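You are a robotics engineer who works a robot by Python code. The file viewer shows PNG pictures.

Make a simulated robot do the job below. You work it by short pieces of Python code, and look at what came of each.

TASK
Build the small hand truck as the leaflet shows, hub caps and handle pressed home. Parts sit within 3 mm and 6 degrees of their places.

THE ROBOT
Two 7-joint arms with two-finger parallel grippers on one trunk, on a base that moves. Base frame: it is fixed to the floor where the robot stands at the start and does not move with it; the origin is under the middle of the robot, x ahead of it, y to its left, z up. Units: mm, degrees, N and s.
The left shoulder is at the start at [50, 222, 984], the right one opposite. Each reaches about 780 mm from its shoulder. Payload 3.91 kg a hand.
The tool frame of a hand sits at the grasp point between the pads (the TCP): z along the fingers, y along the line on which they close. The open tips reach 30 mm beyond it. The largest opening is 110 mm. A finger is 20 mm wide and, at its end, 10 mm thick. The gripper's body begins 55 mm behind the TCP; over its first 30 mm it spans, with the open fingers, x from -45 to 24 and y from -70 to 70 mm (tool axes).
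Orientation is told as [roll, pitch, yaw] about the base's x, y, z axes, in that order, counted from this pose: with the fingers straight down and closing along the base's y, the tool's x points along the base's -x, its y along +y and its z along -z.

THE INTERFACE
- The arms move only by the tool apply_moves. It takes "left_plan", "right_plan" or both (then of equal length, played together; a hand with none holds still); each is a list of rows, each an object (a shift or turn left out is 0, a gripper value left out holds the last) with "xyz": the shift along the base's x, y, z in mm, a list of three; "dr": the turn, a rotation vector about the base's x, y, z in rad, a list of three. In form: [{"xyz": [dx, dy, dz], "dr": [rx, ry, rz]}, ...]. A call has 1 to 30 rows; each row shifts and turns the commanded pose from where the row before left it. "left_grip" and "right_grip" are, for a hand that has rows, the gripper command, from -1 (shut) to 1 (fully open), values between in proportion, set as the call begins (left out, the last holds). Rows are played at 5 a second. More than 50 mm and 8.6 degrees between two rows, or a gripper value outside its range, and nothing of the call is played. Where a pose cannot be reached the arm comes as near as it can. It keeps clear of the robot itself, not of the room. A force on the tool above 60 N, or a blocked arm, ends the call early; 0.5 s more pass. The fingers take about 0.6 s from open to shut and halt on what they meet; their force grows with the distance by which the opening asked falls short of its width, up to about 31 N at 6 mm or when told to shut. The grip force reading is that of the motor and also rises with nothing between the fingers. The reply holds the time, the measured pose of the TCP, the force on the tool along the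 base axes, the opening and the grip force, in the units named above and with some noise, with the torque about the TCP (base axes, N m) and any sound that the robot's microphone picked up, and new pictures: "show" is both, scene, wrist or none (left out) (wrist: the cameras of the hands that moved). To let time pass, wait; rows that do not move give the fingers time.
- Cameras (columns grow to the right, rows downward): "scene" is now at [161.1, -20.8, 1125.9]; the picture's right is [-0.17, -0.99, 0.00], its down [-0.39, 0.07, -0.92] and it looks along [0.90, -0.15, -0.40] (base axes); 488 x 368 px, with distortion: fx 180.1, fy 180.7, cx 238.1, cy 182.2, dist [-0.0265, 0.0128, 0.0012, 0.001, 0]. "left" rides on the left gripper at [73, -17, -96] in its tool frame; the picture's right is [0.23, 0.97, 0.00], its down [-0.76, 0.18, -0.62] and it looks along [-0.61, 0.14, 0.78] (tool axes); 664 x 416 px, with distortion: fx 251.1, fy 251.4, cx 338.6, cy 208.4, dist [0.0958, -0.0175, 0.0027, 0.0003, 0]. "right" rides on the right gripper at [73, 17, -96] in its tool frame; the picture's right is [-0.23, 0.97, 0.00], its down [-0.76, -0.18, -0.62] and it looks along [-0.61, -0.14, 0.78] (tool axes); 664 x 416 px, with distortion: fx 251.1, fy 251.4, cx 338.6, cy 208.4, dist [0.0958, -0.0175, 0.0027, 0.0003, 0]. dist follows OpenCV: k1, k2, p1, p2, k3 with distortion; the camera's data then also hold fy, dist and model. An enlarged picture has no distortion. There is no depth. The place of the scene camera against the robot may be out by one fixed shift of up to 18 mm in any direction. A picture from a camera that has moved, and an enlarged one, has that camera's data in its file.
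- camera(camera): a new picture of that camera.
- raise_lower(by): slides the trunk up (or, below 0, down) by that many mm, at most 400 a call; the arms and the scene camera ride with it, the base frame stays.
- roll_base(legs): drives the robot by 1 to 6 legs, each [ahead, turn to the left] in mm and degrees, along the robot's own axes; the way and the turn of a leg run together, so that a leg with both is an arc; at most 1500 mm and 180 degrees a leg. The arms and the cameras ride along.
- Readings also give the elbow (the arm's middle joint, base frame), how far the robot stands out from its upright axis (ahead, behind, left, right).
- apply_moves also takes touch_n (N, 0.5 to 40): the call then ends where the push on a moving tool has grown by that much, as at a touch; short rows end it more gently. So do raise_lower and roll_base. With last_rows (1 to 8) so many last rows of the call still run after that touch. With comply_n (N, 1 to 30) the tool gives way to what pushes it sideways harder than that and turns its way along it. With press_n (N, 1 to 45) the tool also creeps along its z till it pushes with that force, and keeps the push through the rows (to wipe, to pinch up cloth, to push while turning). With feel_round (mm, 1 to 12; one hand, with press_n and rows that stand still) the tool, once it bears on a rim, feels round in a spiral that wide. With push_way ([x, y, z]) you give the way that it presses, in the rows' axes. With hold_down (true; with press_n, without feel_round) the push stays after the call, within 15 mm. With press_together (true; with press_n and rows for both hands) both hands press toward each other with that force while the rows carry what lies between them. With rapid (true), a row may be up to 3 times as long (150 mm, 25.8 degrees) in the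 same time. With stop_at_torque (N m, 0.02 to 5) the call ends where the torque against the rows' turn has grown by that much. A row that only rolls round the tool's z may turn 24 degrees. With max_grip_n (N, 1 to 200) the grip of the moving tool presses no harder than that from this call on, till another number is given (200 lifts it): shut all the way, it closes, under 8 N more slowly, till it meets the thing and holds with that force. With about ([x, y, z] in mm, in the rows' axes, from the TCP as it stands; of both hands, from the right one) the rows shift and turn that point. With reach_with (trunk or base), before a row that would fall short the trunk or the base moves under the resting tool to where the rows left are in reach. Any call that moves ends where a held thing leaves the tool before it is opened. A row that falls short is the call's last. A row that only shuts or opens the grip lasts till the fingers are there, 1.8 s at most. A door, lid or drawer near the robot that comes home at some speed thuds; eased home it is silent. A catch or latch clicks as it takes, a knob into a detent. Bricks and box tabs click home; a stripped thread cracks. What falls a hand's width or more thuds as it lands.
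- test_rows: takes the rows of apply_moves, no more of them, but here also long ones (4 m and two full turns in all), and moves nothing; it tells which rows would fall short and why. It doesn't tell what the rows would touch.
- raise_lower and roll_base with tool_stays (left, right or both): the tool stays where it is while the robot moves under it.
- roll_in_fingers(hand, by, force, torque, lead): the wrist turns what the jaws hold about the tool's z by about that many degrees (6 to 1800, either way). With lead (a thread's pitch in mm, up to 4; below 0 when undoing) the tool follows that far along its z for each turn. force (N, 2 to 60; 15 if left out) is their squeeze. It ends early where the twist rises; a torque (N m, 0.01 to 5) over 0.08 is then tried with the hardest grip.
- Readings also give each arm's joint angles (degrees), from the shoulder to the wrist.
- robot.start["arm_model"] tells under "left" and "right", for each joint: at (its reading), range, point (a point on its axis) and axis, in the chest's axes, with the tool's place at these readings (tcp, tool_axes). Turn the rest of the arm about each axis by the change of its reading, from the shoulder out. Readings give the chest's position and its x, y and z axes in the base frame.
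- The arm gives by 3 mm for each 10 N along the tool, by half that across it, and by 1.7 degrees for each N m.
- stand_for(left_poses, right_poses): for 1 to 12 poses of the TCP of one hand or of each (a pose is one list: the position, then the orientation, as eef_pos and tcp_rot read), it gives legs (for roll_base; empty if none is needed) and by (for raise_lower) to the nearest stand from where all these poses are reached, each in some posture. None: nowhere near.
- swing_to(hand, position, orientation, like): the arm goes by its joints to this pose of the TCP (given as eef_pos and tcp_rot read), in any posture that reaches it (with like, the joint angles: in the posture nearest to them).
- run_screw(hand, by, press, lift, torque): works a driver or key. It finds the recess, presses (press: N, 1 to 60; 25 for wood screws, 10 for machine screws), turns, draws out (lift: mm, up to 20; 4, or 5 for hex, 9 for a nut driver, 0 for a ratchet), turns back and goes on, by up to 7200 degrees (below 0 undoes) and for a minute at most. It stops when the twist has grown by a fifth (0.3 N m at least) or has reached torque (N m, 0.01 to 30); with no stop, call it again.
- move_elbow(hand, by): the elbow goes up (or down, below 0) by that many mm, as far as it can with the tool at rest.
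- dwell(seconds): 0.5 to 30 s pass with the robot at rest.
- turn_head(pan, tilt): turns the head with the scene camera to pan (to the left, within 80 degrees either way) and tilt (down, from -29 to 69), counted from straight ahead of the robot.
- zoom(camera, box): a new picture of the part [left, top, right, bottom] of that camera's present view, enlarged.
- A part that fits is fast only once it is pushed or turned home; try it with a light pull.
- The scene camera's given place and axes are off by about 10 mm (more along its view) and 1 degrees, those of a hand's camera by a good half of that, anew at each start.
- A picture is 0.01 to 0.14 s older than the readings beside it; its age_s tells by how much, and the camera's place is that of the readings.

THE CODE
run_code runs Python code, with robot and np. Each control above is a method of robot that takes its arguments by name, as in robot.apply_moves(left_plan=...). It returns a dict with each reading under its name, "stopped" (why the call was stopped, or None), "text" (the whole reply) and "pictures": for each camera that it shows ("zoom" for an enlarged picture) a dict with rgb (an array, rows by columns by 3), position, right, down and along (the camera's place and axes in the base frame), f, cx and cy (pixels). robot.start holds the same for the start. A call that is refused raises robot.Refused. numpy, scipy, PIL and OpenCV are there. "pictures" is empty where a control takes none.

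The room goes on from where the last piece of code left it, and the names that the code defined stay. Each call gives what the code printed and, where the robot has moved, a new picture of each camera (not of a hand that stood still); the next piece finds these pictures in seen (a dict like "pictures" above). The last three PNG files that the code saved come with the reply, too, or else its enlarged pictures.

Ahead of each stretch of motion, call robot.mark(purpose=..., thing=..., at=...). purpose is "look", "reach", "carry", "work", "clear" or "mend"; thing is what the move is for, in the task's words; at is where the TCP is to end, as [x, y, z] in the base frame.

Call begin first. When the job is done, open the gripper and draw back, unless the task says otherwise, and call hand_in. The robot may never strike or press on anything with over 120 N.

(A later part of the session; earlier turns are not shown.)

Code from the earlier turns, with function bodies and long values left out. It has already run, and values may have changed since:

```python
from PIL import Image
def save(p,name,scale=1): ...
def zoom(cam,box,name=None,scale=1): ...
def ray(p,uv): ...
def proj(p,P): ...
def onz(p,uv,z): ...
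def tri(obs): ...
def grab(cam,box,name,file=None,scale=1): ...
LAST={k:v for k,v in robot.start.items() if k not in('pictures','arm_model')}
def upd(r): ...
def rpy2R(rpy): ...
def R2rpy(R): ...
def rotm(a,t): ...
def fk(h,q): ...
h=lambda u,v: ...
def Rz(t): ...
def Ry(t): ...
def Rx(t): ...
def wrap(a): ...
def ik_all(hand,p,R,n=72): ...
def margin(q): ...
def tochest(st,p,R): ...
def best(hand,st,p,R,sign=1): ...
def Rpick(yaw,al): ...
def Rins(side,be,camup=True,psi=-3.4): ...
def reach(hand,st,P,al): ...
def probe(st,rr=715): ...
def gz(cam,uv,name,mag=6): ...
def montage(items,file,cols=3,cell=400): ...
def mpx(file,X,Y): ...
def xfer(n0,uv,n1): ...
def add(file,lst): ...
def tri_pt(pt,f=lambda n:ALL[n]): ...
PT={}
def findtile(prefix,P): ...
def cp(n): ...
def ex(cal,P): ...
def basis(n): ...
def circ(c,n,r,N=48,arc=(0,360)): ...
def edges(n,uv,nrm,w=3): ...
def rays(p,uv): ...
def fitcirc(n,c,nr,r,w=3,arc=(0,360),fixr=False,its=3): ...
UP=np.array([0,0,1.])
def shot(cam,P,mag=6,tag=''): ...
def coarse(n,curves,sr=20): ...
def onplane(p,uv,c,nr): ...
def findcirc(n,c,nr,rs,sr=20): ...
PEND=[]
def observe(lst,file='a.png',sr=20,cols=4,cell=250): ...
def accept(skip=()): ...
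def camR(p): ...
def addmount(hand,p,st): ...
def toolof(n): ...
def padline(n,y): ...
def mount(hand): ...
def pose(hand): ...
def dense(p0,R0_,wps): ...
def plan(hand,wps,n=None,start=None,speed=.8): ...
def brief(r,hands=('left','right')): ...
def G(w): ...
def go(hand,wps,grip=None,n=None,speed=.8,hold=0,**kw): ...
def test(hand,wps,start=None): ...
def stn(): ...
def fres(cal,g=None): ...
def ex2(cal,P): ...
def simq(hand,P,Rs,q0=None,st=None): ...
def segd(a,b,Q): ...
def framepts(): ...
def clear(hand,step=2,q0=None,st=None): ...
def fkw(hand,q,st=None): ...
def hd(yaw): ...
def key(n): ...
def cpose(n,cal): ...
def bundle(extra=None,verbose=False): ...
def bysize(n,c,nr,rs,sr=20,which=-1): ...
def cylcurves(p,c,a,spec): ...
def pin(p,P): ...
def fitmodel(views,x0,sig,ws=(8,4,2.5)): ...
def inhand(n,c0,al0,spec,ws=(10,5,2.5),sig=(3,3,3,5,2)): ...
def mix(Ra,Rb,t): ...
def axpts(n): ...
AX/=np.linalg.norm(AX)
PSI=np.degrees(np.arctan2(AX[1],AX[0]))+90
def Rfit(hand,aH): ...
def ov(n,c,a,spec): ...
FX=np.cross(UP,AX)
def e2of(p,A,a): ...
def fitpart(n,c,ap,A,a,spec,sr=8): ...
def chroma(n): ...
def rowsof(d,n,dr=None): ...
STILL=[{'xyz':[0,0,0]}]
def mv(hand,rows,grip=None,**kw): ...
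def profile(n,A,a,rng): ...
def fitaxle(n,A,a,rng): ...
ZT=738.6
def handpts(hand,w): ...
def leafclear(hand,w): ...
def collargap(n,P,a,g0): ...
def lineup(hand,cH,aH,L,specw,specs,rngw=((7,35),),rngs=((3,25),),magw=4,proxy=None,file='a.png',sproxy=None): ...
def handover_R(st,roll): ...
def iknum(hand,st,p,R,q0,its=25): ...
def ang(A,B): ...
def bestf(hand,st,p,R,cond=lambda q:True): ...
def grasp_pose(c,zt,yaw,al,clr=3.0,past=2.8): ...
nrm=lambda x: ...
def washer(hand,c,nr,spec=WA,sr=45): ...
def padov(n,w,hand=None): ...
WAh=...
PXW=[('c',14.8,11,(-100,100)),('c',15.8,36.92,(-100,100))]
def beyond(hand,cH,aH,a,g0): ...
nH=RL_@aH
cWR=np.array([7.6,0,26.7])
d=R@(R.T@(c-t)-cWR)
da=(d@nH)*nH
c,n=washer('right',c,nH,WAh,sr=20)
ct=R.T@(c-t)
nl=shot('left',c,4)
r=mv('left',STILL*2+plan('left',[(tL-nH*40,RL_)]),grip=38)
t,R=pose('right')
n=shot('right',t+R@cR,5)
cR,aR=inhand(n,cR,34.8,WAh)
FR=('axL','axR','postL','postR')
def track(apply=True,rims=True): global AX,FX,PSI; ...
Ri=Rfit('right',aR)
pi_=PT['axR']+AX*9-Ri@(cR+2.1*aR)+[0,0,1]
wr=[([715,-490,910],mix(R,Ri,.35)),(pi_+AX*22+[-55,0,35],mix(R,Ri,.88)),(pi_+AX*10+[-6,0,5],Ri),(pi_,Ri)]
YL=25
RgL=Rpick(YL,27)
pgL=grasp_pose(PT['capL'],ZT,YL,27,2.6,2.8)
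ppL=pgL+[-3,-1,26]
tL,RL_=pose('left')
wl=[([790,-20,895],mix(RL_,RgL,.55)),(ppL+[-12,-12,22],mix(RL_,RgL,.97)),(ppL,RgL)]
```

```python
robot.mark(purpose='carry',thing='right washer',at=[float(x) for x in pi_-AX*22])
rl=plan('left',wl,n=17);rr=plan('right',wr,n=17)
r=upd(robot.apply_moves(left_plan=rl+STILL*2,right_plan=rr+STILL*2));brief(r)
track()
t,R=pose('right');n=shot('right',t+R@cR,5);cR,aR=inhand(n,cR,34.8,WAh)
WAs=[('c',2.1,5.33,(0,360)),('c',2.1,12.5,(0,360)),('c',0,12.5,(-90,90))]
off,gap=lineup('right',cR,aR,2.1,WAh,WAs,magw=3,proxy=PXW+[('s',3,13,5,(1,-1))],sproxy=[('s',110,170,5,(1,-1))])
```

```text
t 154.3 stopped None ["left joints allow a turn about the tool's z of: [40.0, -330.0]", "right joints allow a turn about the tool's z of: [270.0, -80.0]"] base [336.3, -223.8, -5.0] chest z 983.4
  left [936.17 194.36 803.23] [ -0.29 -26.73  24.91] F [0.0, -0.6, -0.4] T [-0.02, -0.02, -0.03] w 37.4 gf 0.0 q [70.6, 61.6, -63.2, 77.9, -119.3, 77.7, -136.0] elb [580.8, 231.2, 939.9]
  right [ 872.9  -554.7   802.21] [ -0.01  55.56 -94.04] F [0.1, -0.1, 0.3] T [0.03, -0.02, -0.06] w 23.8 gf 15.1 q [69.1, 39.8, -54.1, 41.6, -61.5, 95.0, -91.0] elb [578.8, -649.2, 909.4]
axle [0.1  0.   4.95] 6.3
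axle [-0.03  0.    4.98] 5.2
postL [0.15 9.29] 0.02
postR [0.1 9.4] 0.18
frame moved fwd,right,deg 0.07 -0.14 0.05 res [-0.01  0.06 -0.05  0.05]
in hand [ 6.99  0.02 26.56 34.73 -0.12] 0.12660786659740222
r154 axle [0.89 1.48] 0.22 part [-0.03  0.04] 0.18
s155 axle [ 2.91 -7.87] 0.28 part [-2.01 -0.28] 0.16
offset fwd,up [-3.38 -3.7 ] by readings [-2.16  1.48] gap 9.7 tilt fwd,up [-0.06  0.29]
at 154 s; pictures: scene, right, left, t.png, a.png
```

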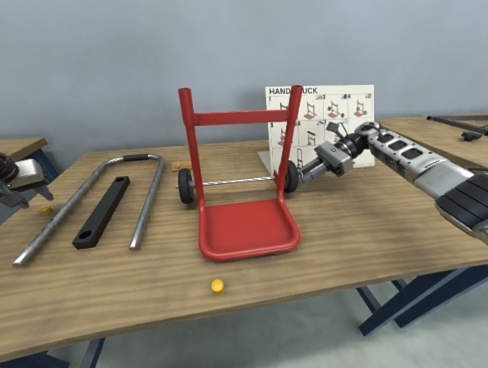

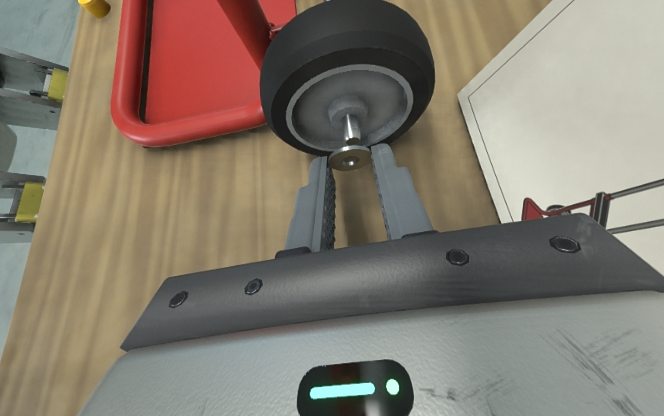

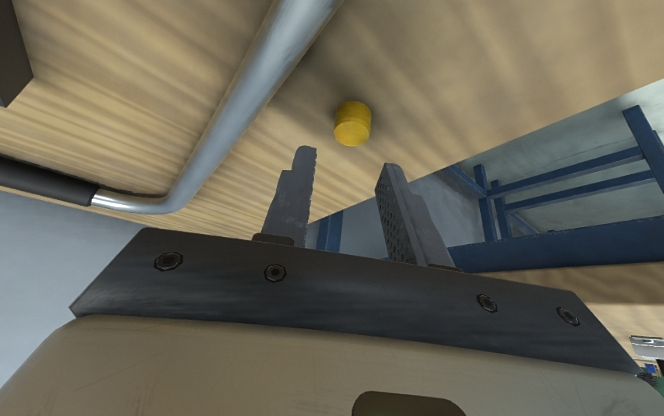

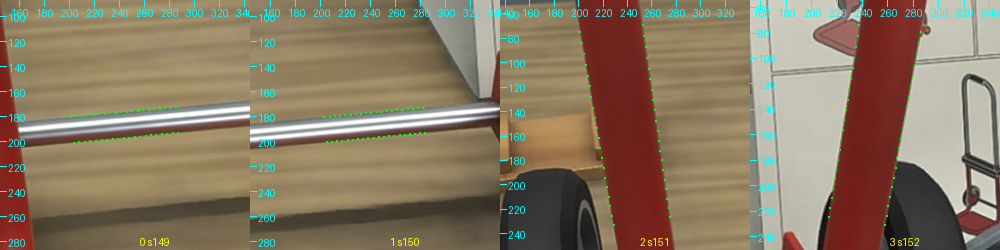

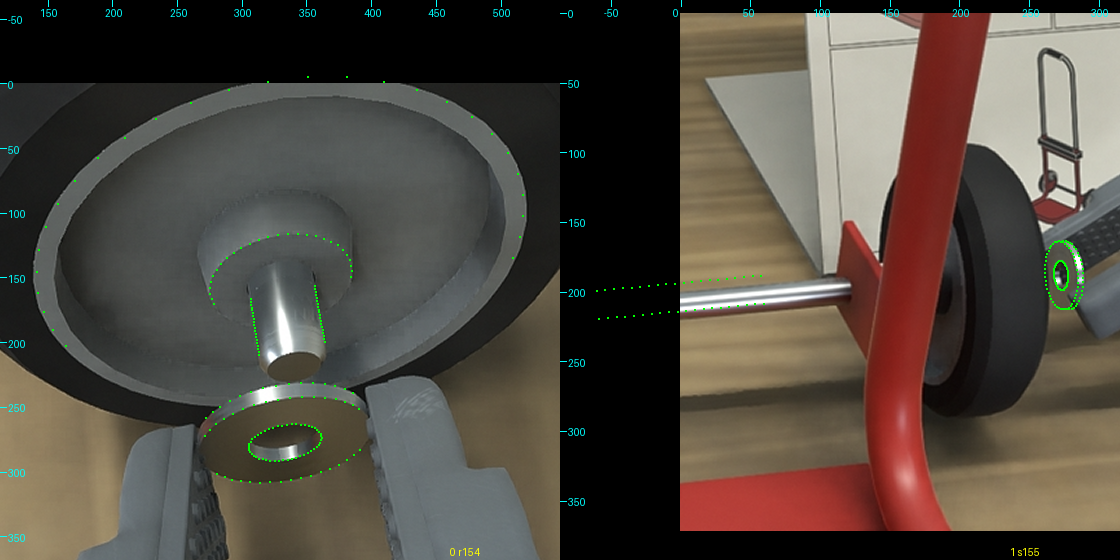

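```python
def lineup2(hand,cH,aH,L,specs=None):
    "axle end from the wheel's rim and hub in the hand camera; cross-check in the head camera"
    A,a=(PT['axL'],AX) if hand=='left' else (PT['axR'],-AX);t,R=pose(hand);c=t+R@cH;ap=R@aH;P=c+L*ap
    n=shot(hand,A+a*14,2.8);spec=[('c',14.8,11,(-100,100)),('c',15.8,36.92,(-115,115))]
    x0,_=fitpart(n,A,a,A,a,spec,14);A0=A+e2of(cp(n),A,a)*x0[0]+a*x0[1]
    x,e=fitmodel([(n,lambda p,x:cylcurves(p,x[:3]+a*14.8,a+np.radians(x[3])*FX+np.radians(x[4])*UP,[('c',0,11,(-100,100)),('c',1,36.92,(-115,115))]))],list(A0)+[0,0],[4,4,4,1,1],ws=(4,2));items=fitmodel.items
    Aw=x[:3]+[0,0,.25];d=P-Aw;print('wheel fit',x[:3]-A,x[3:],round(e,2),'-> offset fwd,up',np.array([d@FX,d[2]]),'gap',round(-d@a,1),'tilt',np.degrees([ap@FX,ap[2]]));out=[(d-(d@a)*a,-d@a)]
    if specs is not None:
        ns=shot('scene',A);xp,ep=fitpart(ns,c,ap,A,a,specs,7);items+=fitmodel.items;e2=e2of(cp(ns),A,a);e2w=e2of(cp(n),A,a)
        o=np.linalg.solve([[e2w@FX,e2w[2]],[e2@FX,e2[2]]],[e2w@d,e2@(P-A)+xp[0]-.05]);print('with head view',o,'gap',round((A-P)@a-xp[1],1),ep);out.append((o[0]*FX+o[1]*UP,(A-P)@a-xp[1]))
    montage(items,'a.png',2,500);return out
o=lineup2('right',cR,aR,2.1,WAs);off,gap=o[1];a=-AX
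assert np.linalg.norm(o[0][0]-off)<1.5
bias=off-o[0][0]
r=mv('right',rowsof(-off+a*(gap-3),2)+STILL)
o=lineup2('right',cR,aR,2.1,[('c',2.1,12.5,(-90,90)),('c',0,12.5,(-90,90))]);print(bias)
```

```text
wheel fit [0.95 0.18 1.45] [0.11 0.04] 0.11 -> offset fwd,up [-3.09 -0.23] gap 9.7 tilt [-0.06  0.29]
with head view [-3.11 -0.48] gap 9.8 0.17392169196748963
t 154.9 stopped None ["right joints allow a turn about the tool's z of: [270.0, -80.0]"] base [336.3, -223.8, -5.0] chest z 983.4
  right [ 877.65 -546.74  801.06] [  0.09  55.51 -93.88] F [-0.3, 1.0, 0.5] T [-0.03, 0.0, -0.02] w 23.8 gf 14.7 q [69.5, 38.6, -54.3, 40.8, -61.8, 94.7, -90.9] elb [584.2, -644.4, 911.1]
wheel fit [1.29 1.24 0.02] [ 0.15 -0.02] 0.06 -> offset fwd,up [0.76 0.03] gap 2.5 tilt [-0.15  0.24]
with head view [0.76 0.03] gap 2.8 0.2073329792092236
[-0.01  0.   -0.25]
at 155 s; pictures: scene, right, a.png
```

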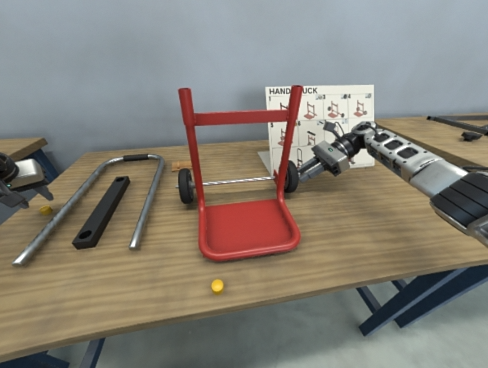

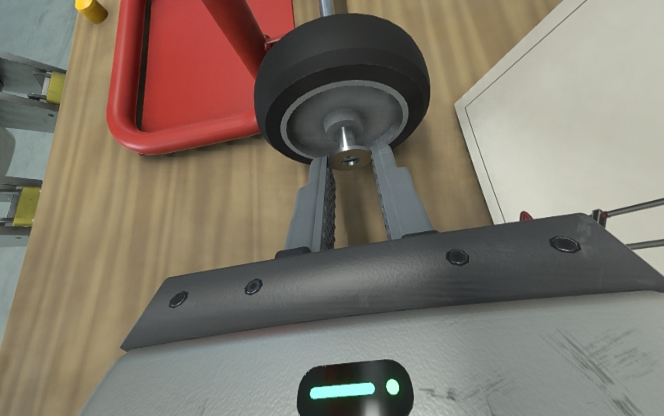

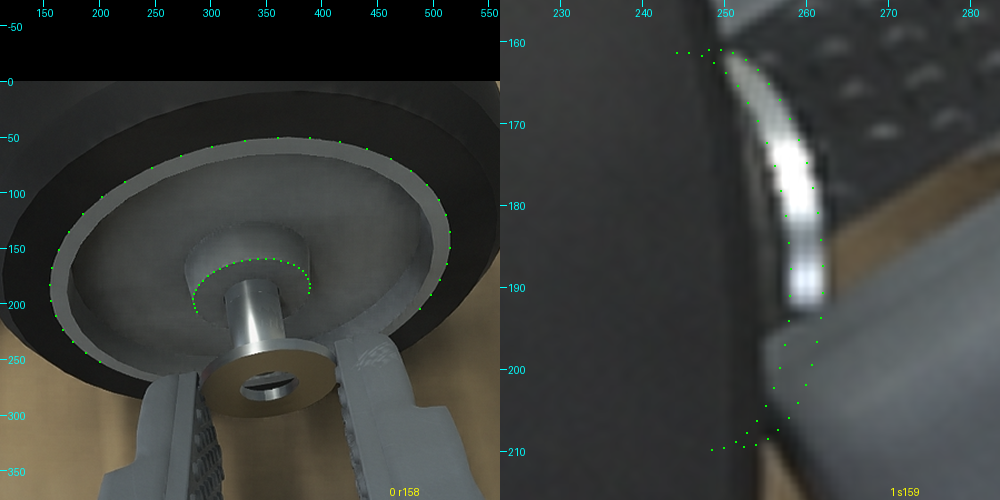

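```python
off,gap=o[0]
r=mv('right',rowsof(-off*.9+a*1,1)+rowsof(a*4,2)+rowsof(a*7.5,3)+rowsof(a*2.5,2),comply_n=2,touch_n=6)
b=beyond('right',cR,aR,a,10)
```

```text
t 156.7 stopped None ["right joints allow a turn about the tool's z of: [270.0, -80.0]"] base [336.3, -223.8, -5.0] chest z 983.4
  right [ 878.38 -533.85  801.69] [  0.    55.54 -93.99] F [-0.8, -2.6, 0.5] T [-0.02, 0.01, 0.0] w 23.8 gf 15.2 q [68.4, 38.8, -54.2, 44.6, -61.6, 92.6, -88.5] elb [581.0, -644.8, 904.7]
axle beyond part 8.903888422002346 -0.3986703581968145 0.09756358384832524
at 157 s; pictures: scene, right, a.png
```

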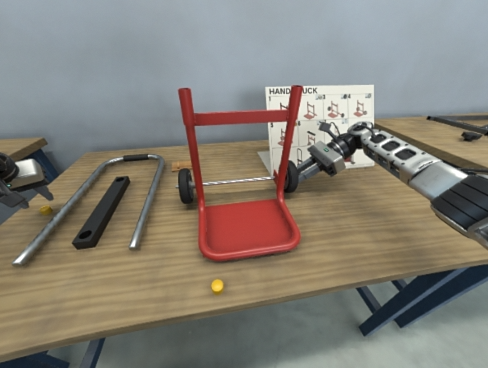

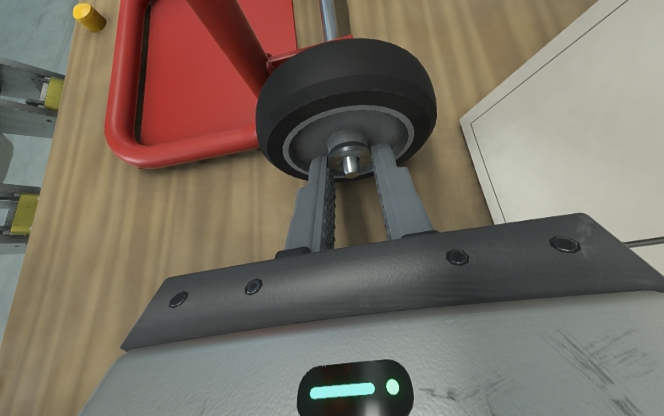

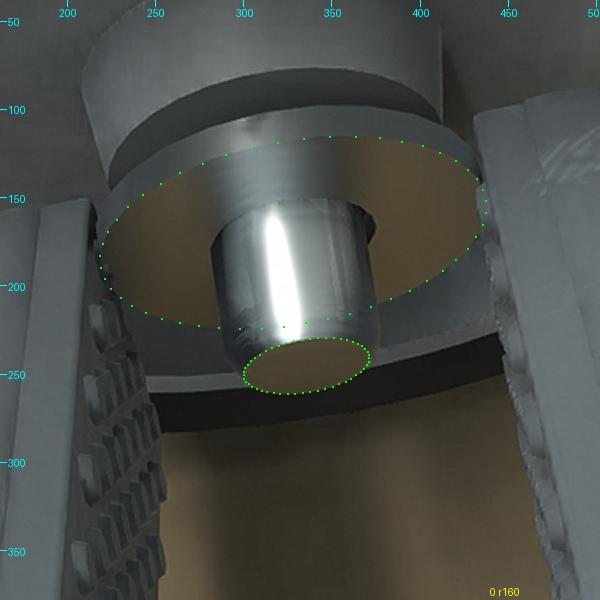

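```python
t,R=pose('right')
robot.mark(purpose='work',thing='right washer',at=[float(x) for x in t-a*2])
r=mv('right',STILL*2+rowsof(-a*9,2),grip=31)
o=lineup2('right',np.array([11.2,0,30.4]),aR,0);tip=-o[0][1];print('tip at',tip)
assert tip<8.3
r=mv('right',STILL*2+rowsof(a*(12.8-tip),3),grip=15,touch_n=3.5)
def washerpos(hand):
    A,a=(PT['axL'],AX) if hand=='left' else (PT['axR'],-AX);n=shot(hand,A+a*8,4)
    xe,e=fitpart(n,A,a,A,a,[('c',0,4,(0,360))],22);u=fitmodel.items[0][3];xw,e2_=fitpart(n,A+a*(12.3+xe[1]),a,A,a,[('c',0,12.5,(-50,50)),('c',2.1,12.5,(-50,50))],14);print(xe,e,xw,e2_,'washer rear at',12.3+xw[1])
    montage([(n,(332,208),170,np.vstack([u,fitmodel.items[0][3]]))],'a.png',1,560)
washerpos('right')
n=shot('left',PT['capL']);c,ds,e=bysize(n,PT['capL'],UP,(10.5,),45);print(c,c-PT['capL'],ds,e);cL=c
x,e=fitmodel([(n,lambda p,x:cylcurves(p,c,-UP,[('c',x[0],10.5,(-70,70))]))],[14.3],[2]);print('cap height',x,e);montage([(n,(332,170),170,np.vstack([bysize.E,fitmodel.items[0][3]]))],'b.png',1,500)
```

```text
t 158.3 stopped None ["right joints allow a turn about the tool's z of: [270.0, -80.0]"] base [336.3, -223.8, -5.0] chest z 983.4
  right [ 877.25 -540.27  802.65] [ -0.01  55.48 -93.99] F [0.0, 0.0, -0.6] T [0.02, 0.01, 0.03] w 30.1 gf 0.1 q [68.9, 38.8, -54.2, 42.9, -61.7, 93.6, -89.6] elb [584.5, -645.1, 909.5]
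wheel fit [0.94 1.11 1.52] [-0.25 -0.06] 0.11 -> offset fwd,up [0.2  1.41] gap -7.5 tilt [-0.12  0.21]
tip at 7.533993050455573
t 160.2 stopped None ["right joints allow a turn about the tool's z of: [270.0, -80.0]"] base [336.3, -223.8, -5.0] chest z 983.4
  right [ 877.11 -534.26  801.23] [ -0.05  55.59 -94.01] F [-0.8, -0.4, -0.1] T [-0.01, -0.02, -0.01] w 16.5 gf 0.1 q [68.6, 38.8, -54.1, 43.9, -61.7, 93.0, -88.9] elb [583.9, -644.5, 908.0]
[0.1  2.77] 0.16505292153374695 [0.27 0.15] 0.1864868296935156 washer rear at 12.446668313144
[943.37 196.53 753.13] [-0.36 -0.81  0.81] [np.float64(21.0)] 0.023164662540505532
cap height [15.7] 0.7397933244610271
at 160 s; pictures: scene, right, a.png, b.png
```

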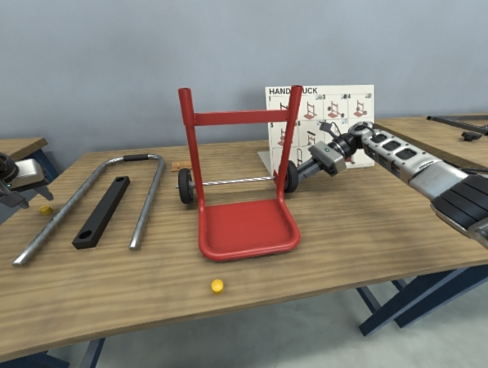

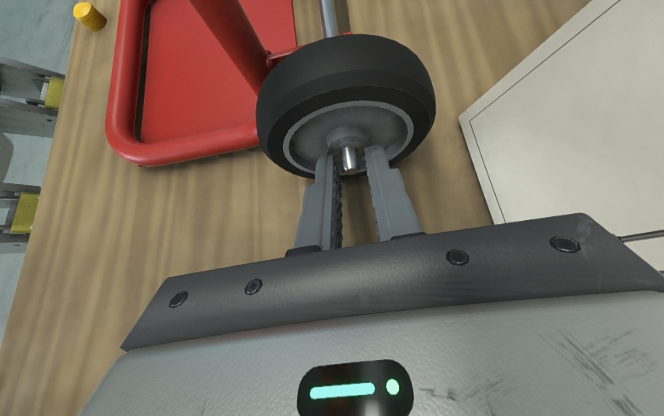

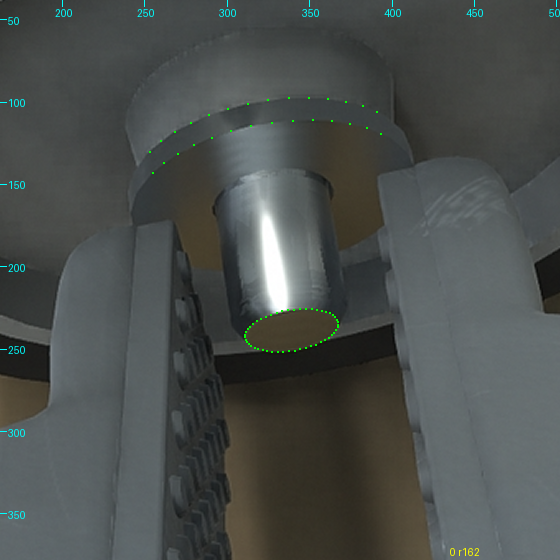

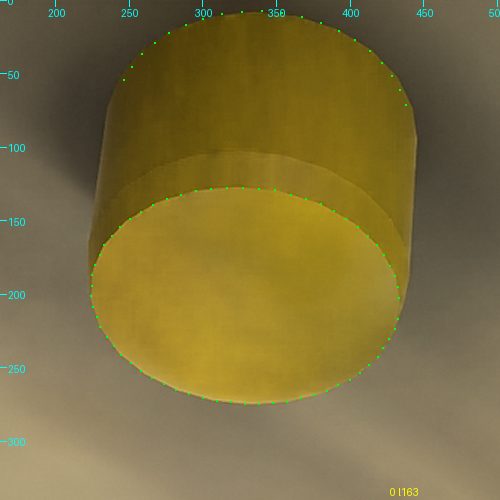

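```python
x,e=fitmodel([(n,lambda p,x:cylcurves(p,c,-UP,[('c',x[0],x[1],(-70,70)),('s',4,14,x[1],(1,-1)),('c',x[2],x[1],(-70,70))]))],[15,11,3],[2,1,1],ws=(5,3));print('cap',x,e)
CAP=[('c',0,10.5,(-70,70)),('c',0,10.5,(110,250)),('c',15,11,(-65,65))]
pgL=grasp_pose(cL,cL[2]-15,YL,27,2.6,2.4)
t,R=pose('right')
for YR in(30,50):
    RgR=Rpick(YR,27);pgR=grasp_pose(PT['capR'],ZT,YR,27,2.6,2.4);ppR=pgR+[0,0,26]
    wr=[(t-R[:,2]*45+[-8,0,0],mix(R,RgR,.02)),([740,-520,860],mix(R,RgR,.4)),([650,-320,845],mix(R,RgR,.88)),(ppR+[0,-4,14],RgR),(ppR,RgR)]
    test('right',wr+[(pgR,RgR)]);clear('right',3)
```

```text
cap [14.96 11.04  2.53] 0.21191988856369623
25 every row is in reach
0 [ 877. -534.  801.] [ 68.  39. -54.  44. -62.  93. -89.] elb [ 581. -645.  905.] up/fore/wr 325 238 158 hand 54 e 0.0
3 [ 852. -570.  836.] [ 71.  44. -54.  48. -63.  99. -96.] elb [ 566. -667.  923.] up/fore/wr 350 267 187 hand 94 e 0.0
6 [ 802. -554.  852.] [  68.   54.  -52.   72.  -64.   97. -101.] elb [ 526. -698.  924.] up/fore/wr 399 244 168 hand 62 e 0.0
9 [ 753. -529.  860.] [  65.   62.  -51.   92.  -66.   94. -107.] elb [ 492. -718.  930.] up/fore/wr 428 213 155 hand 43 e 0.0
12 [ 719. -496.  859.] [  65.   64.  -50.  108.  -72.   91. -112.] elb [ 479. -724.  934.] up/fore/wr 437 187 149 hand 62 e 0.0
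15 [ 693. -443.  857.] [  66.   61.  -52.  122.  -81.   89. -113.] elb [ 494. -717.  931.] up/fore/wr 427 176 155 hand 96 e 0.0
18 [ 669. -377.  851.] [  70.   51.  -57.  133.  -93.   91. -110.] elb [ 541. -688.  924.] up/fore/wr 383 205 189 hand 130 e 0.0
21 [ 644. -302.  842.] [  74.   33.  -67.  139. -108.   96. -105.] elb [ 606. -621.  921.] up/fore/wr 291 244 241 hand 164 e 0.0
24 [ 630. -240.  786.] [  73.   19.  -84.  137. -128.   96. -104.] elb [ 635. -554.  899.] up/fore/wr 230 225 257 hand 179 e 0.0
25 [ 630. -240.  773.] [  71.   20.  -86.  136. -131.   95. -104.] elb [ 632. -557.  892.] up/fore/wr 234 228 257 hand 178 e 0.0
27 every row is in reach
0 [ 877. -534.  801.] [ 68.  39. -54.  44. -62.  93. -89.] elb [ 581. -645.  905.] up/fore/wr 325 238 158 hand 54 e 0.0
3 [ 852. -570.  835.] [ 71.  44. -53.  47. -62. 100. -97.] elb [ 568. -664.  922.] up/fore/wr 347 268 189 hand 94 e 0.0
6 [ 808. -557.  851.] [  68.   52.  -52.   67.  -62.   99. -105.] elb [ 533. -692.  921.] up/fore/wr 391 253 173 hand 64 e 0.0
9 [ 762. -535.  859.] [  64.   59.  -49.   85.  -63.   97. -114.] elb [ 501. -712.  923.] up/fore/wr 421 225 159 hand 41 e 0.0
12 [ 728. -508.  860.] [  62.   63.  -48.  100.  -66.   94. -123.] elb [ 484. -721.  926.] up/fore/wr 434 199 151 hand 66 e 0.0
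15 [ 702. -465.  858.] [  62.   63.  -48.  113.  -72.   90. -128.] elb [ 485. -720.  925.] up/fore/wr 433 176 148 hand 81 e 0.0
18 [ 679. -409.  854.] [  64.   57.  -50.  125.  -82.   88. -130.] elb [ 509. -706.  918.] up/fore/wr 414 176 163 hand 111 e 0.0
21 [ 658. -345.  848.] [  67.   46.  -56.  134.  -94.   89. -130.] elb [ 555. -672.  909.] up/fore/wr 363 211 204 hand 121 e 0.0
24 [ 635. -268.  830.] [  70.   29.  -68.  138. -111.   92. -128.] elb [ 611. -603.  900.] up/fore/wr 276 240 249 hand 167 e 0.0
27 [ 631. -242.  773.] [  65.   26.  -79.  136. -127.   88. -131.] elb [ 610. -585.  870.] up/fore/wr 267 243 249 hand 158 e 0.0
at 160 s; pictures: scene
```

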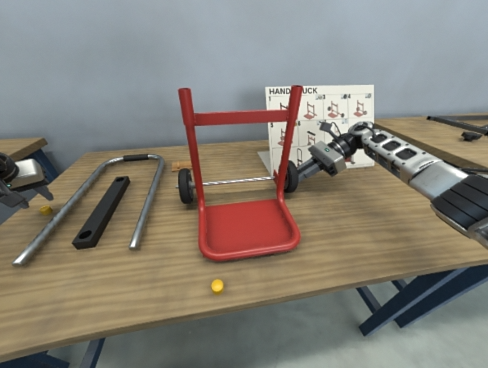

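```python
YR=30;RgR=Rpick(YR,27);pgR=grasp_pose(PT['capR'],ZT,YR,27,2.6,2.4);ppR=pgR+[0,0,24]
wr=[(t-R[:,2]*45+[-8,0,0],mix(R,RgR,.02)),([735,-528,860],mix(R,RgR,.42)),([650,-320,840],mix(R,RgR,.9)),(ppR+[0,-4,12],RgR),(ppR,RgR)]
robot.mark(purpose='reach',thing='hub caps',at=[float(x) for x in pgR])
rr=plan('right',wr)+STILL*2;rl=plan('left',[(pgL+[-1,0,14],RgL),(pgL,RgL)],n=6);rl=rl+STILL*(len(rr)-len(rl))
r=upd(robot.apply_moves(left_plan=rl,right_plan=rr,right_grip=G(40)));brief(r)
items=[]
def capsee(hand,c,yaw):
    n=shot(hand,c-[0,0,5],5);c,ds,e=bysize(n,c,UP,(10.5,),45);t,R=pose(hand);dv=t-grasp_pose(c,c[2]-15,yaw,27,2.6,2.4);print(hand,c,ds,round(e,2),R.T@(c-t),'off',Rz(-yaw)@dv);items.append((n,(332,208),190,bysize.E));return c,dv
cL,dvL=capsee('left',cL,YL);cRr,dvR=capsee('right',PT['capR'],YR);montage(items,'a.png',2,450)
```

```text
t 165.5 stopped None ["left joints allow a turn about the tool's z of: [40.0, -330.0]", "right joints allow a turn about the tool's z of: [290.0, -130.0]"] base [336.3, -223.8, -5.0] chest z 983.1
  left [936.26 193.91 770.6 ] [  0.14 -27.03  24.74] F [-0.1, -0.2, 0.3] T [0.04, 0.02, 0.01] w 37.4 gf 0.1 q [67.4, 61.0, -64.3, 77.2, -120.8, 73.6, -134.6] elb [580.7, 228.1, 930.5]
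  right [ 631.11 -240.84  797.89] [  0.41 -27.2   29.75] F [0.5, -0.4, 0.9] T [0.0, 0.01, 0.02] w 40.1 gf 0.1 q [72.8, 19.2, -81.2, 137.3, -126.2, 97.9, -104.3] elb [638.2, -550.8, 901.6]
left [942.05 197.26 751.98] [np.float64(21.01)] 0.03 [ 2.53  0.57 19.62] off [-0.44 -0.59 -1.14]
right [ 635.88 -237.01  752.63] [np.float64(21.01)] 0.02 [15.32  0.65 43.02] off [ 0.18 -0.93 25.49]
at 166 s; pictures: scene, right, left, a.png
```

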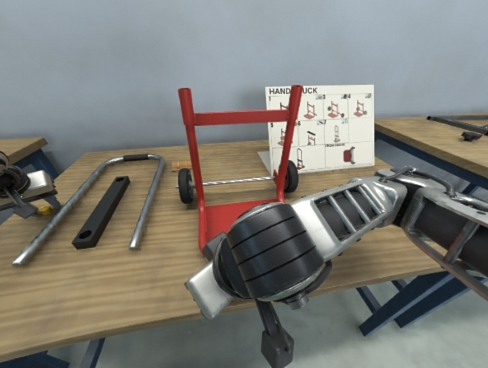

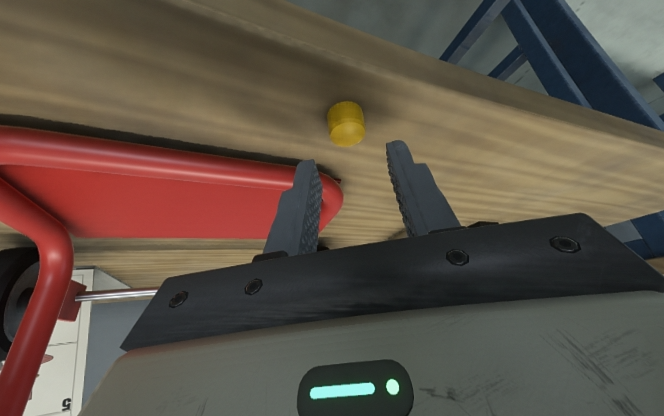

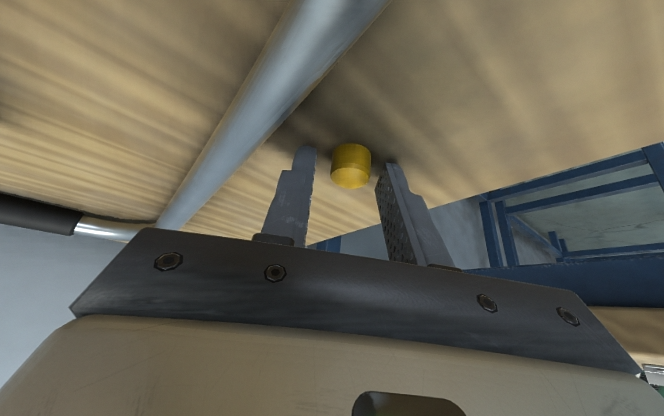

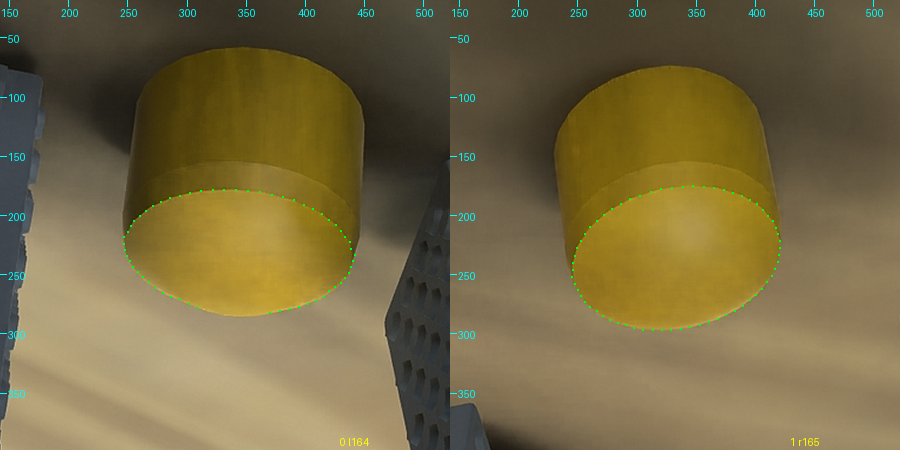

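```python
d=-dvR+[0,0,.5]
rr=rowsof([d[0],d[1],d[2]*.6],2)+rowsof([0,0,d[2]*.4],2)
r=upd(robot.apply_moves(left_plan=STILL*4,right_plan=rr,left_grip=-1,max_grip_n=40));brief(r)
items=[];cRr,dvR=capsee('right',cRr,YR)
if np.linalg.norm(dvR)<2.5:
    r=mv('right',STILL,grip=0,max_grip_n=40)
    HOLD={};its=[]
    for hand,c in(('left',cL),('right',cRr)):
        t,R=pose(hand);n=shot(hand,t+R@[6,0,26],5);HOLD[hand]=inhand(n,R.T@(c-t)*[1,0,1],27,CAP);its+=fitmodel.items
    montage(its,'a.png',2,450)
```

```text
t 166.6 stopped None ["left joints allow a turn about the tool's z of: [40.0, -330.0]", "right joints allow a turn about the tool's z of: [300.0, -130.0]"] base [336.3, -223.8, -5.0] chest z 983.1
  left [936.26 193.91 770.6 ] [  0.14 -27.03  24.74] F [0.0, -0.5, 0.1] T [-0.03, 0.02, 0.02] w 20.6 gf 31.4 q [67.4, 61.0, -64.3, 77.2, -120.8, 73.6, -134.6] elb [580.7, 228.1, 930.5]
  right [ 629.87 -240.87  772.98] [  0.34 -27.24  29.78] F [-0.5, -0.4, -1.4] T [-0.02, 0.01, -0.01] w 40.1 gf 0.0 q [70.4, 19.9, -85.4, 136.6, -131.4, 95.3, -104.5] elb [629.4, -557.0, 890.6]
right [ 635.54 -238.5   752.29] [np.float64(21.0)] 0.04 [ 4.05 -0.88 21.18] off [0.13 0.78 0.92]
t 167.2 stopped None ["right joints allow a turn about the tool's z of: [300.0, -130.0]"] base [336.3, -223.8, -5.0] chest z 983.1
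  right [ 629.87 -240.85  772.99] [  0.34 -27.25  29.79] F [-0.6, -1.0, 0.2] T [0.01, -0.02, 0.0] w 21.0 gf 31.1 q [70.4, 19.9, -85.4, 136.6, -131.4, 95.3, -104.5] elb [629.4, -557.0, 890.6]
in hand [ 2.47 -0.12 19.21 27.38  0.01] 0.1888994191949669
in hand [ 4.06  0.04 20.52 27.7   0.05] 0.2980543876165205
at 167 s; pictures: scene, right, left, a.png
```

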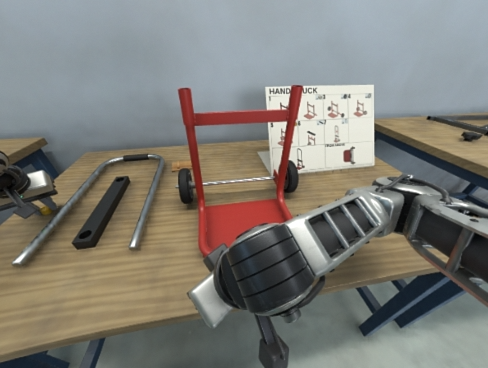

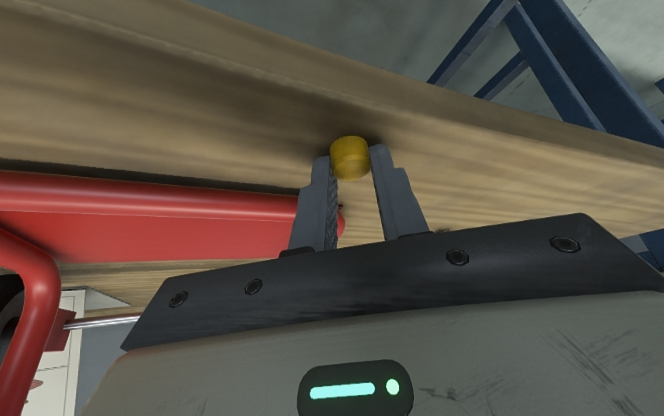

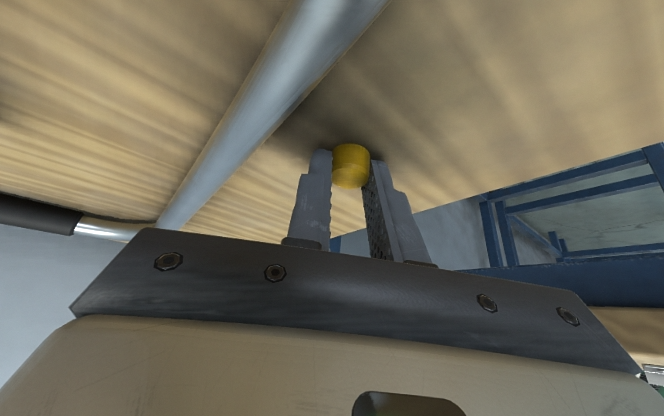

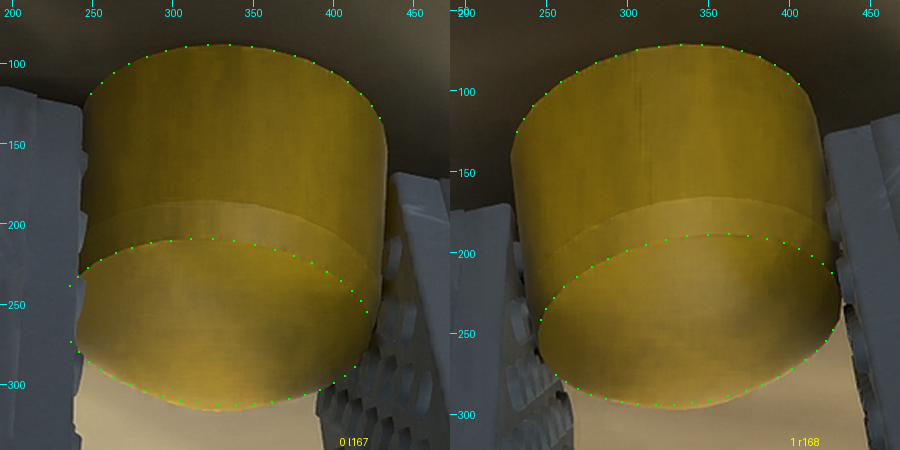

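```python
back=hd(LAST['robot x, y, heading'][2])*55
def prepose(hand,gap,L=15):
    c_,a_=HOLD[hand];A,a=(PT['axL'],AX) if hand=='left' else (PT['axR'],-AX);Ri=Rfit(hand,a_);return A-a*gap-Ri@(c_+L*a_)+[1,0,2.3 if hand=='left' else 1],Ri
pl,RiL=prepose('left',20);pr,RiR=prepose('right',20)
t,R=pose('right');wr=[(t+[0,-10,50],R),([655,-330,842],mix(R,RiR,.12)),([730,-530,850],mix(R,RiR,.62)),(pr-back,RiR)]
tL,RL_=pose('left');wl=[(tL+[-6,-12,50],mix(RL_,RiL,.04)),([880,-20,850],mix(RL_,RiL,.7)),(pl-back,RiL)]
test('right',wr);clear('right',3);leafclear('right',22);test('left',wl);clear('left',4);leafclear('left',22)
```

```text
25 every row is in reach
0 [ 630. -241.  773.] [  70.   20.  -85.  137. -131.   95. -105.] elb [ 630. -559.  889.] up/fore/wr 236 230 257 hand 179 e 0.0
3 [ 637. -278.  835.] [  75.   28.  -71.  139. -113.   98. -105.] elb [ 621. -595.  917.] up/fore/wr 263 240 254 hand 183 e 0.0
6 [ 666. -363.  844.] [  69.   49.  -58.  135.  -97.   91. -113.] elb [ 549. -680.  918.] up/fore/wr 372 214 198 hand 127 e 0.0
9 [ 685. -430.  847.] [  64.   61.  -52.  125.  -83.   87. -117.] elb [ 495. -716.  925.] up/fore/wr 426 180 161 hand 111 e 0.0
12 [ 704. -486.  849.] [  62.   66.  -50.  112.  -71.   88. -118.] elb [ 468. -728.  931.] up/fore/wr 444 192 157 hand 70 e 0.0
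15 [ 725. -525.  850.] [  61.   66.  -50.   99.  -63.   91. -114.] elb [ 467. -728.  930.] up/fore/wr 444 222 169 hand 65 e 0.0
18 [ 751. -546.  845.] [  61.   63.  -51.   86.  -58.   93. -107.] elb [ 480. -721.  922.] up/fore/wr 436 250 178 hand 56 e 0.0
21 [ 783. -561.  825.] [ 60.  59. -52.  72. -53.  93. -99.] elb [ 499. -710.  910.] up/fore/wr 422 276 189 hand 73 e 0.0
24 [ 816. -568.  802.] [ 59.  53. -53.  60. -50.  91. -91.] elb [ 520. -693.  896.] up/fore/wr 401 290 194 hand 91 e 0.0
25 [ 820. -568.  798.] [ 59.  52. -53.  58. -49.  91. -90.] elb [ 522. -691.  894.] up/fore/wr 398 291 194 hand 91 e 0.0
leaflet [264. 273. 290. 289. 282. 275. 270. 266. 262. 259. 256. 253. 247. 235. 221. 208. 195. 181. 167. 152. 136. 121. 106.  91.  80.  75.] 
lowest [ 3. 21. 54. 62. 67. 68. 69. 70. 71. 72. 73. 73. 73. 73. 74. 74. 75. 74. 71. 68. 63. 57. 51. 44. 39. 37.]
19 every row is in reach
0 [936. 194. 771.] [  67.   61.  -64.   77. -121.   73. -135.] elb [579. 229. 929.] up/fore/wr 489 384 384 hand 320 e 0.0
4 [921. 155. 832.] [  75.   57.  -60.   74. -109.   91. -129.] elb [600. 216. 948.] up/fore/wr 480 375 375 hand 286 e 0.0
8 [904.  80. 845.] [  76.   51.  -55.   69.  -95.  100. -112.] elb [624. 192. 944.] up/fore/wr 463 355 329 hand 226 e 0.0
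12 [885.  -1. 850.] [ 70.  46. -49.  70. -80.  99. -91.] elb [632. 178. 923.] up/fore/wr 452 331 271 hand 178 e 0.0
16 [865. -69. 829.] [ 58.  45. -44.  76. -68.  86. -75.] elb [618. 176. 879.] up/fore/wr 458 308 221 hand 126 e 0.0
19 [ 854. -103.  800.] [ 49.  44. -41.  80. -63.  76. -71.] elb [601. 173. 847.] up/fore/wr 464 292 195 hand 91 e 0.0
leaflet [11. 21. 41. 48. 54. 60. 66. 71. 73. 72. 72. 71. 71. 71. 70. 67. 63. 58. 55. 54.] 
lowest [ 0. 18. 50. 55. 59. 64. 67. 70. 72. 73. 74. 76. 77. 78. 77. 71. 62. 51. 43. 39.]
at 167 s; pictures: scene
```

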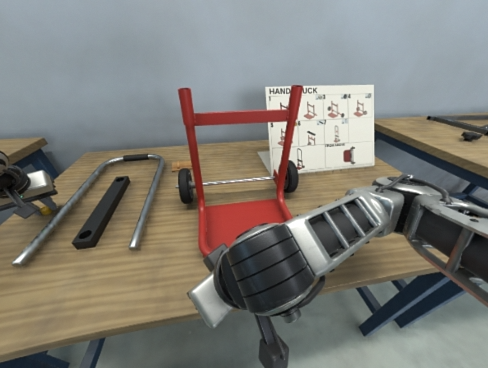

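```python
robot.mark(purpose='carry',thing='hub caps',at=[float(x) for x in pr-AX*20])
rr=plan('right',wr,n=25);rl=plan('left',wl,n=25)
r=upd(robot.apply_moves(left_plan=rl,right_plan=rr));brief(r)
assert r['stopped'] is None and r['left_elbow'][2]>825
r=upd(robot.roll_base(legs=[[55,0]]));brief(r)
track()
CAPs=[('c',15,11,(0,360)),('s',3,14,11,(1,-1))]
OF={}
for hand in('left','right'):
    t,R=pose(hand);n=shot(hand,t+R@[6,0,26],5);HOLD[hand]=inhand(n,HOLD[hand][0],27.3,[('c',0,10.5,(-70,70)),('c',15,11,(-65,65)),('s',4,14,11,(1 if hand=='right' else -1,))][:2],sig=(.3,.3,.3,.5,.5))
    OF[hand]=lineup2(hand,*HOLD[hand],15,CAPs);Image.open('a.png').save(hand+'_a.png')
```

```text
t 172.6 stopped None ["left joints allow a turn about the tool's z of: [100.0, -260.0]", "right joints allow a turn about the tool's z of: [280.0, -80.0]"] base [336.3, -223.8, -5.0] chest z 983.6
  left [ 855.17 -103.14  800.34] [ 0.19 62.6  85.93] F [0.3, -0.7, 0.0] T [0.01, 0.02, 0.02] w 20.6 gf 30.7 q [50.4, 44.6, -43.9, 79.2, -61.4, 75.5, -71.5] elb [602.2, 173.6, 855.8]
  right [ 820.12 -567.66  796.31] [  0.38  62.32 -94.07] F [-1.1, 0.5, 0.2] T [-0.01, 0.01, 0.0] w 21.0 gf 30.6 q [59.4, 52.5, -53.7, 58.4, -48.9, 90.1, -90.6] elb [521.3, -691.8, 896.1]
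t 173.8 stopped None [] base [391.5, -228.2, -4.9] chest z 983.5
  left [ 908.77 -107.58  800.35] [ 0.01 62.53 85.69] F [0.6, -0.3, 0.2] T [0.0, 0.05, 0.02] w 20.6 gf 30.5 q [50.5, 44.7, -43.9, 79.2, -61.4, 75.5, -71.5] elb [656.1, 170.5, 850.9]
  right [ 874.62 -572.01  798.53] [  0.52  62.25 -93.93] F [0.5, 0.0, -0.6] T [0.0, 0.02, 0.03] w 21.0 gf 30.7 q [59.4, 52.5, -53.7, 58.5, -48.9, 90.1, -90.7] elb [576.4, -697.9, 897.4]
axle [0.35 0.   4.95] 5.9
axle [0.27 0.   4.98] 6.4
postL [-0.03  9.3 ] 0.13
postR [-0.18  9.41] 0.17
frame moved fwd,right,deg -0.33 0.04 0.06 res [-0.  0. -0.  0.]
in hand [ 2.45 -0.13 19.22 27.28  0.27] 0.16444822532610193
wheel fit [ 0.46 -1.11  1.1 ] [-0.18 -0.13] 0.27 -> offset fwd,up [1.02 0.88] gap 21.4 tilt [ 0.06 -0.19]
with head view [1.06 1.09] gap 20.9 0.20481117529959478
in hand [ 4.11  0.06 20.47 27.74 -0.01] 0.25322624503253277
wheel fit [1.98 1.53 1.66] [ 0.14 -0.61] 0.22 -> offset fwd,up [-0.66 -0.75] gap 21.1 tilt [ 0.25 -0.01]
with head view [-0.74 -1.85] gap 20.3 0.2037687943647125
at 174 s; pictures: scene, right, left, left_a.png, a.png, right_a.png
```

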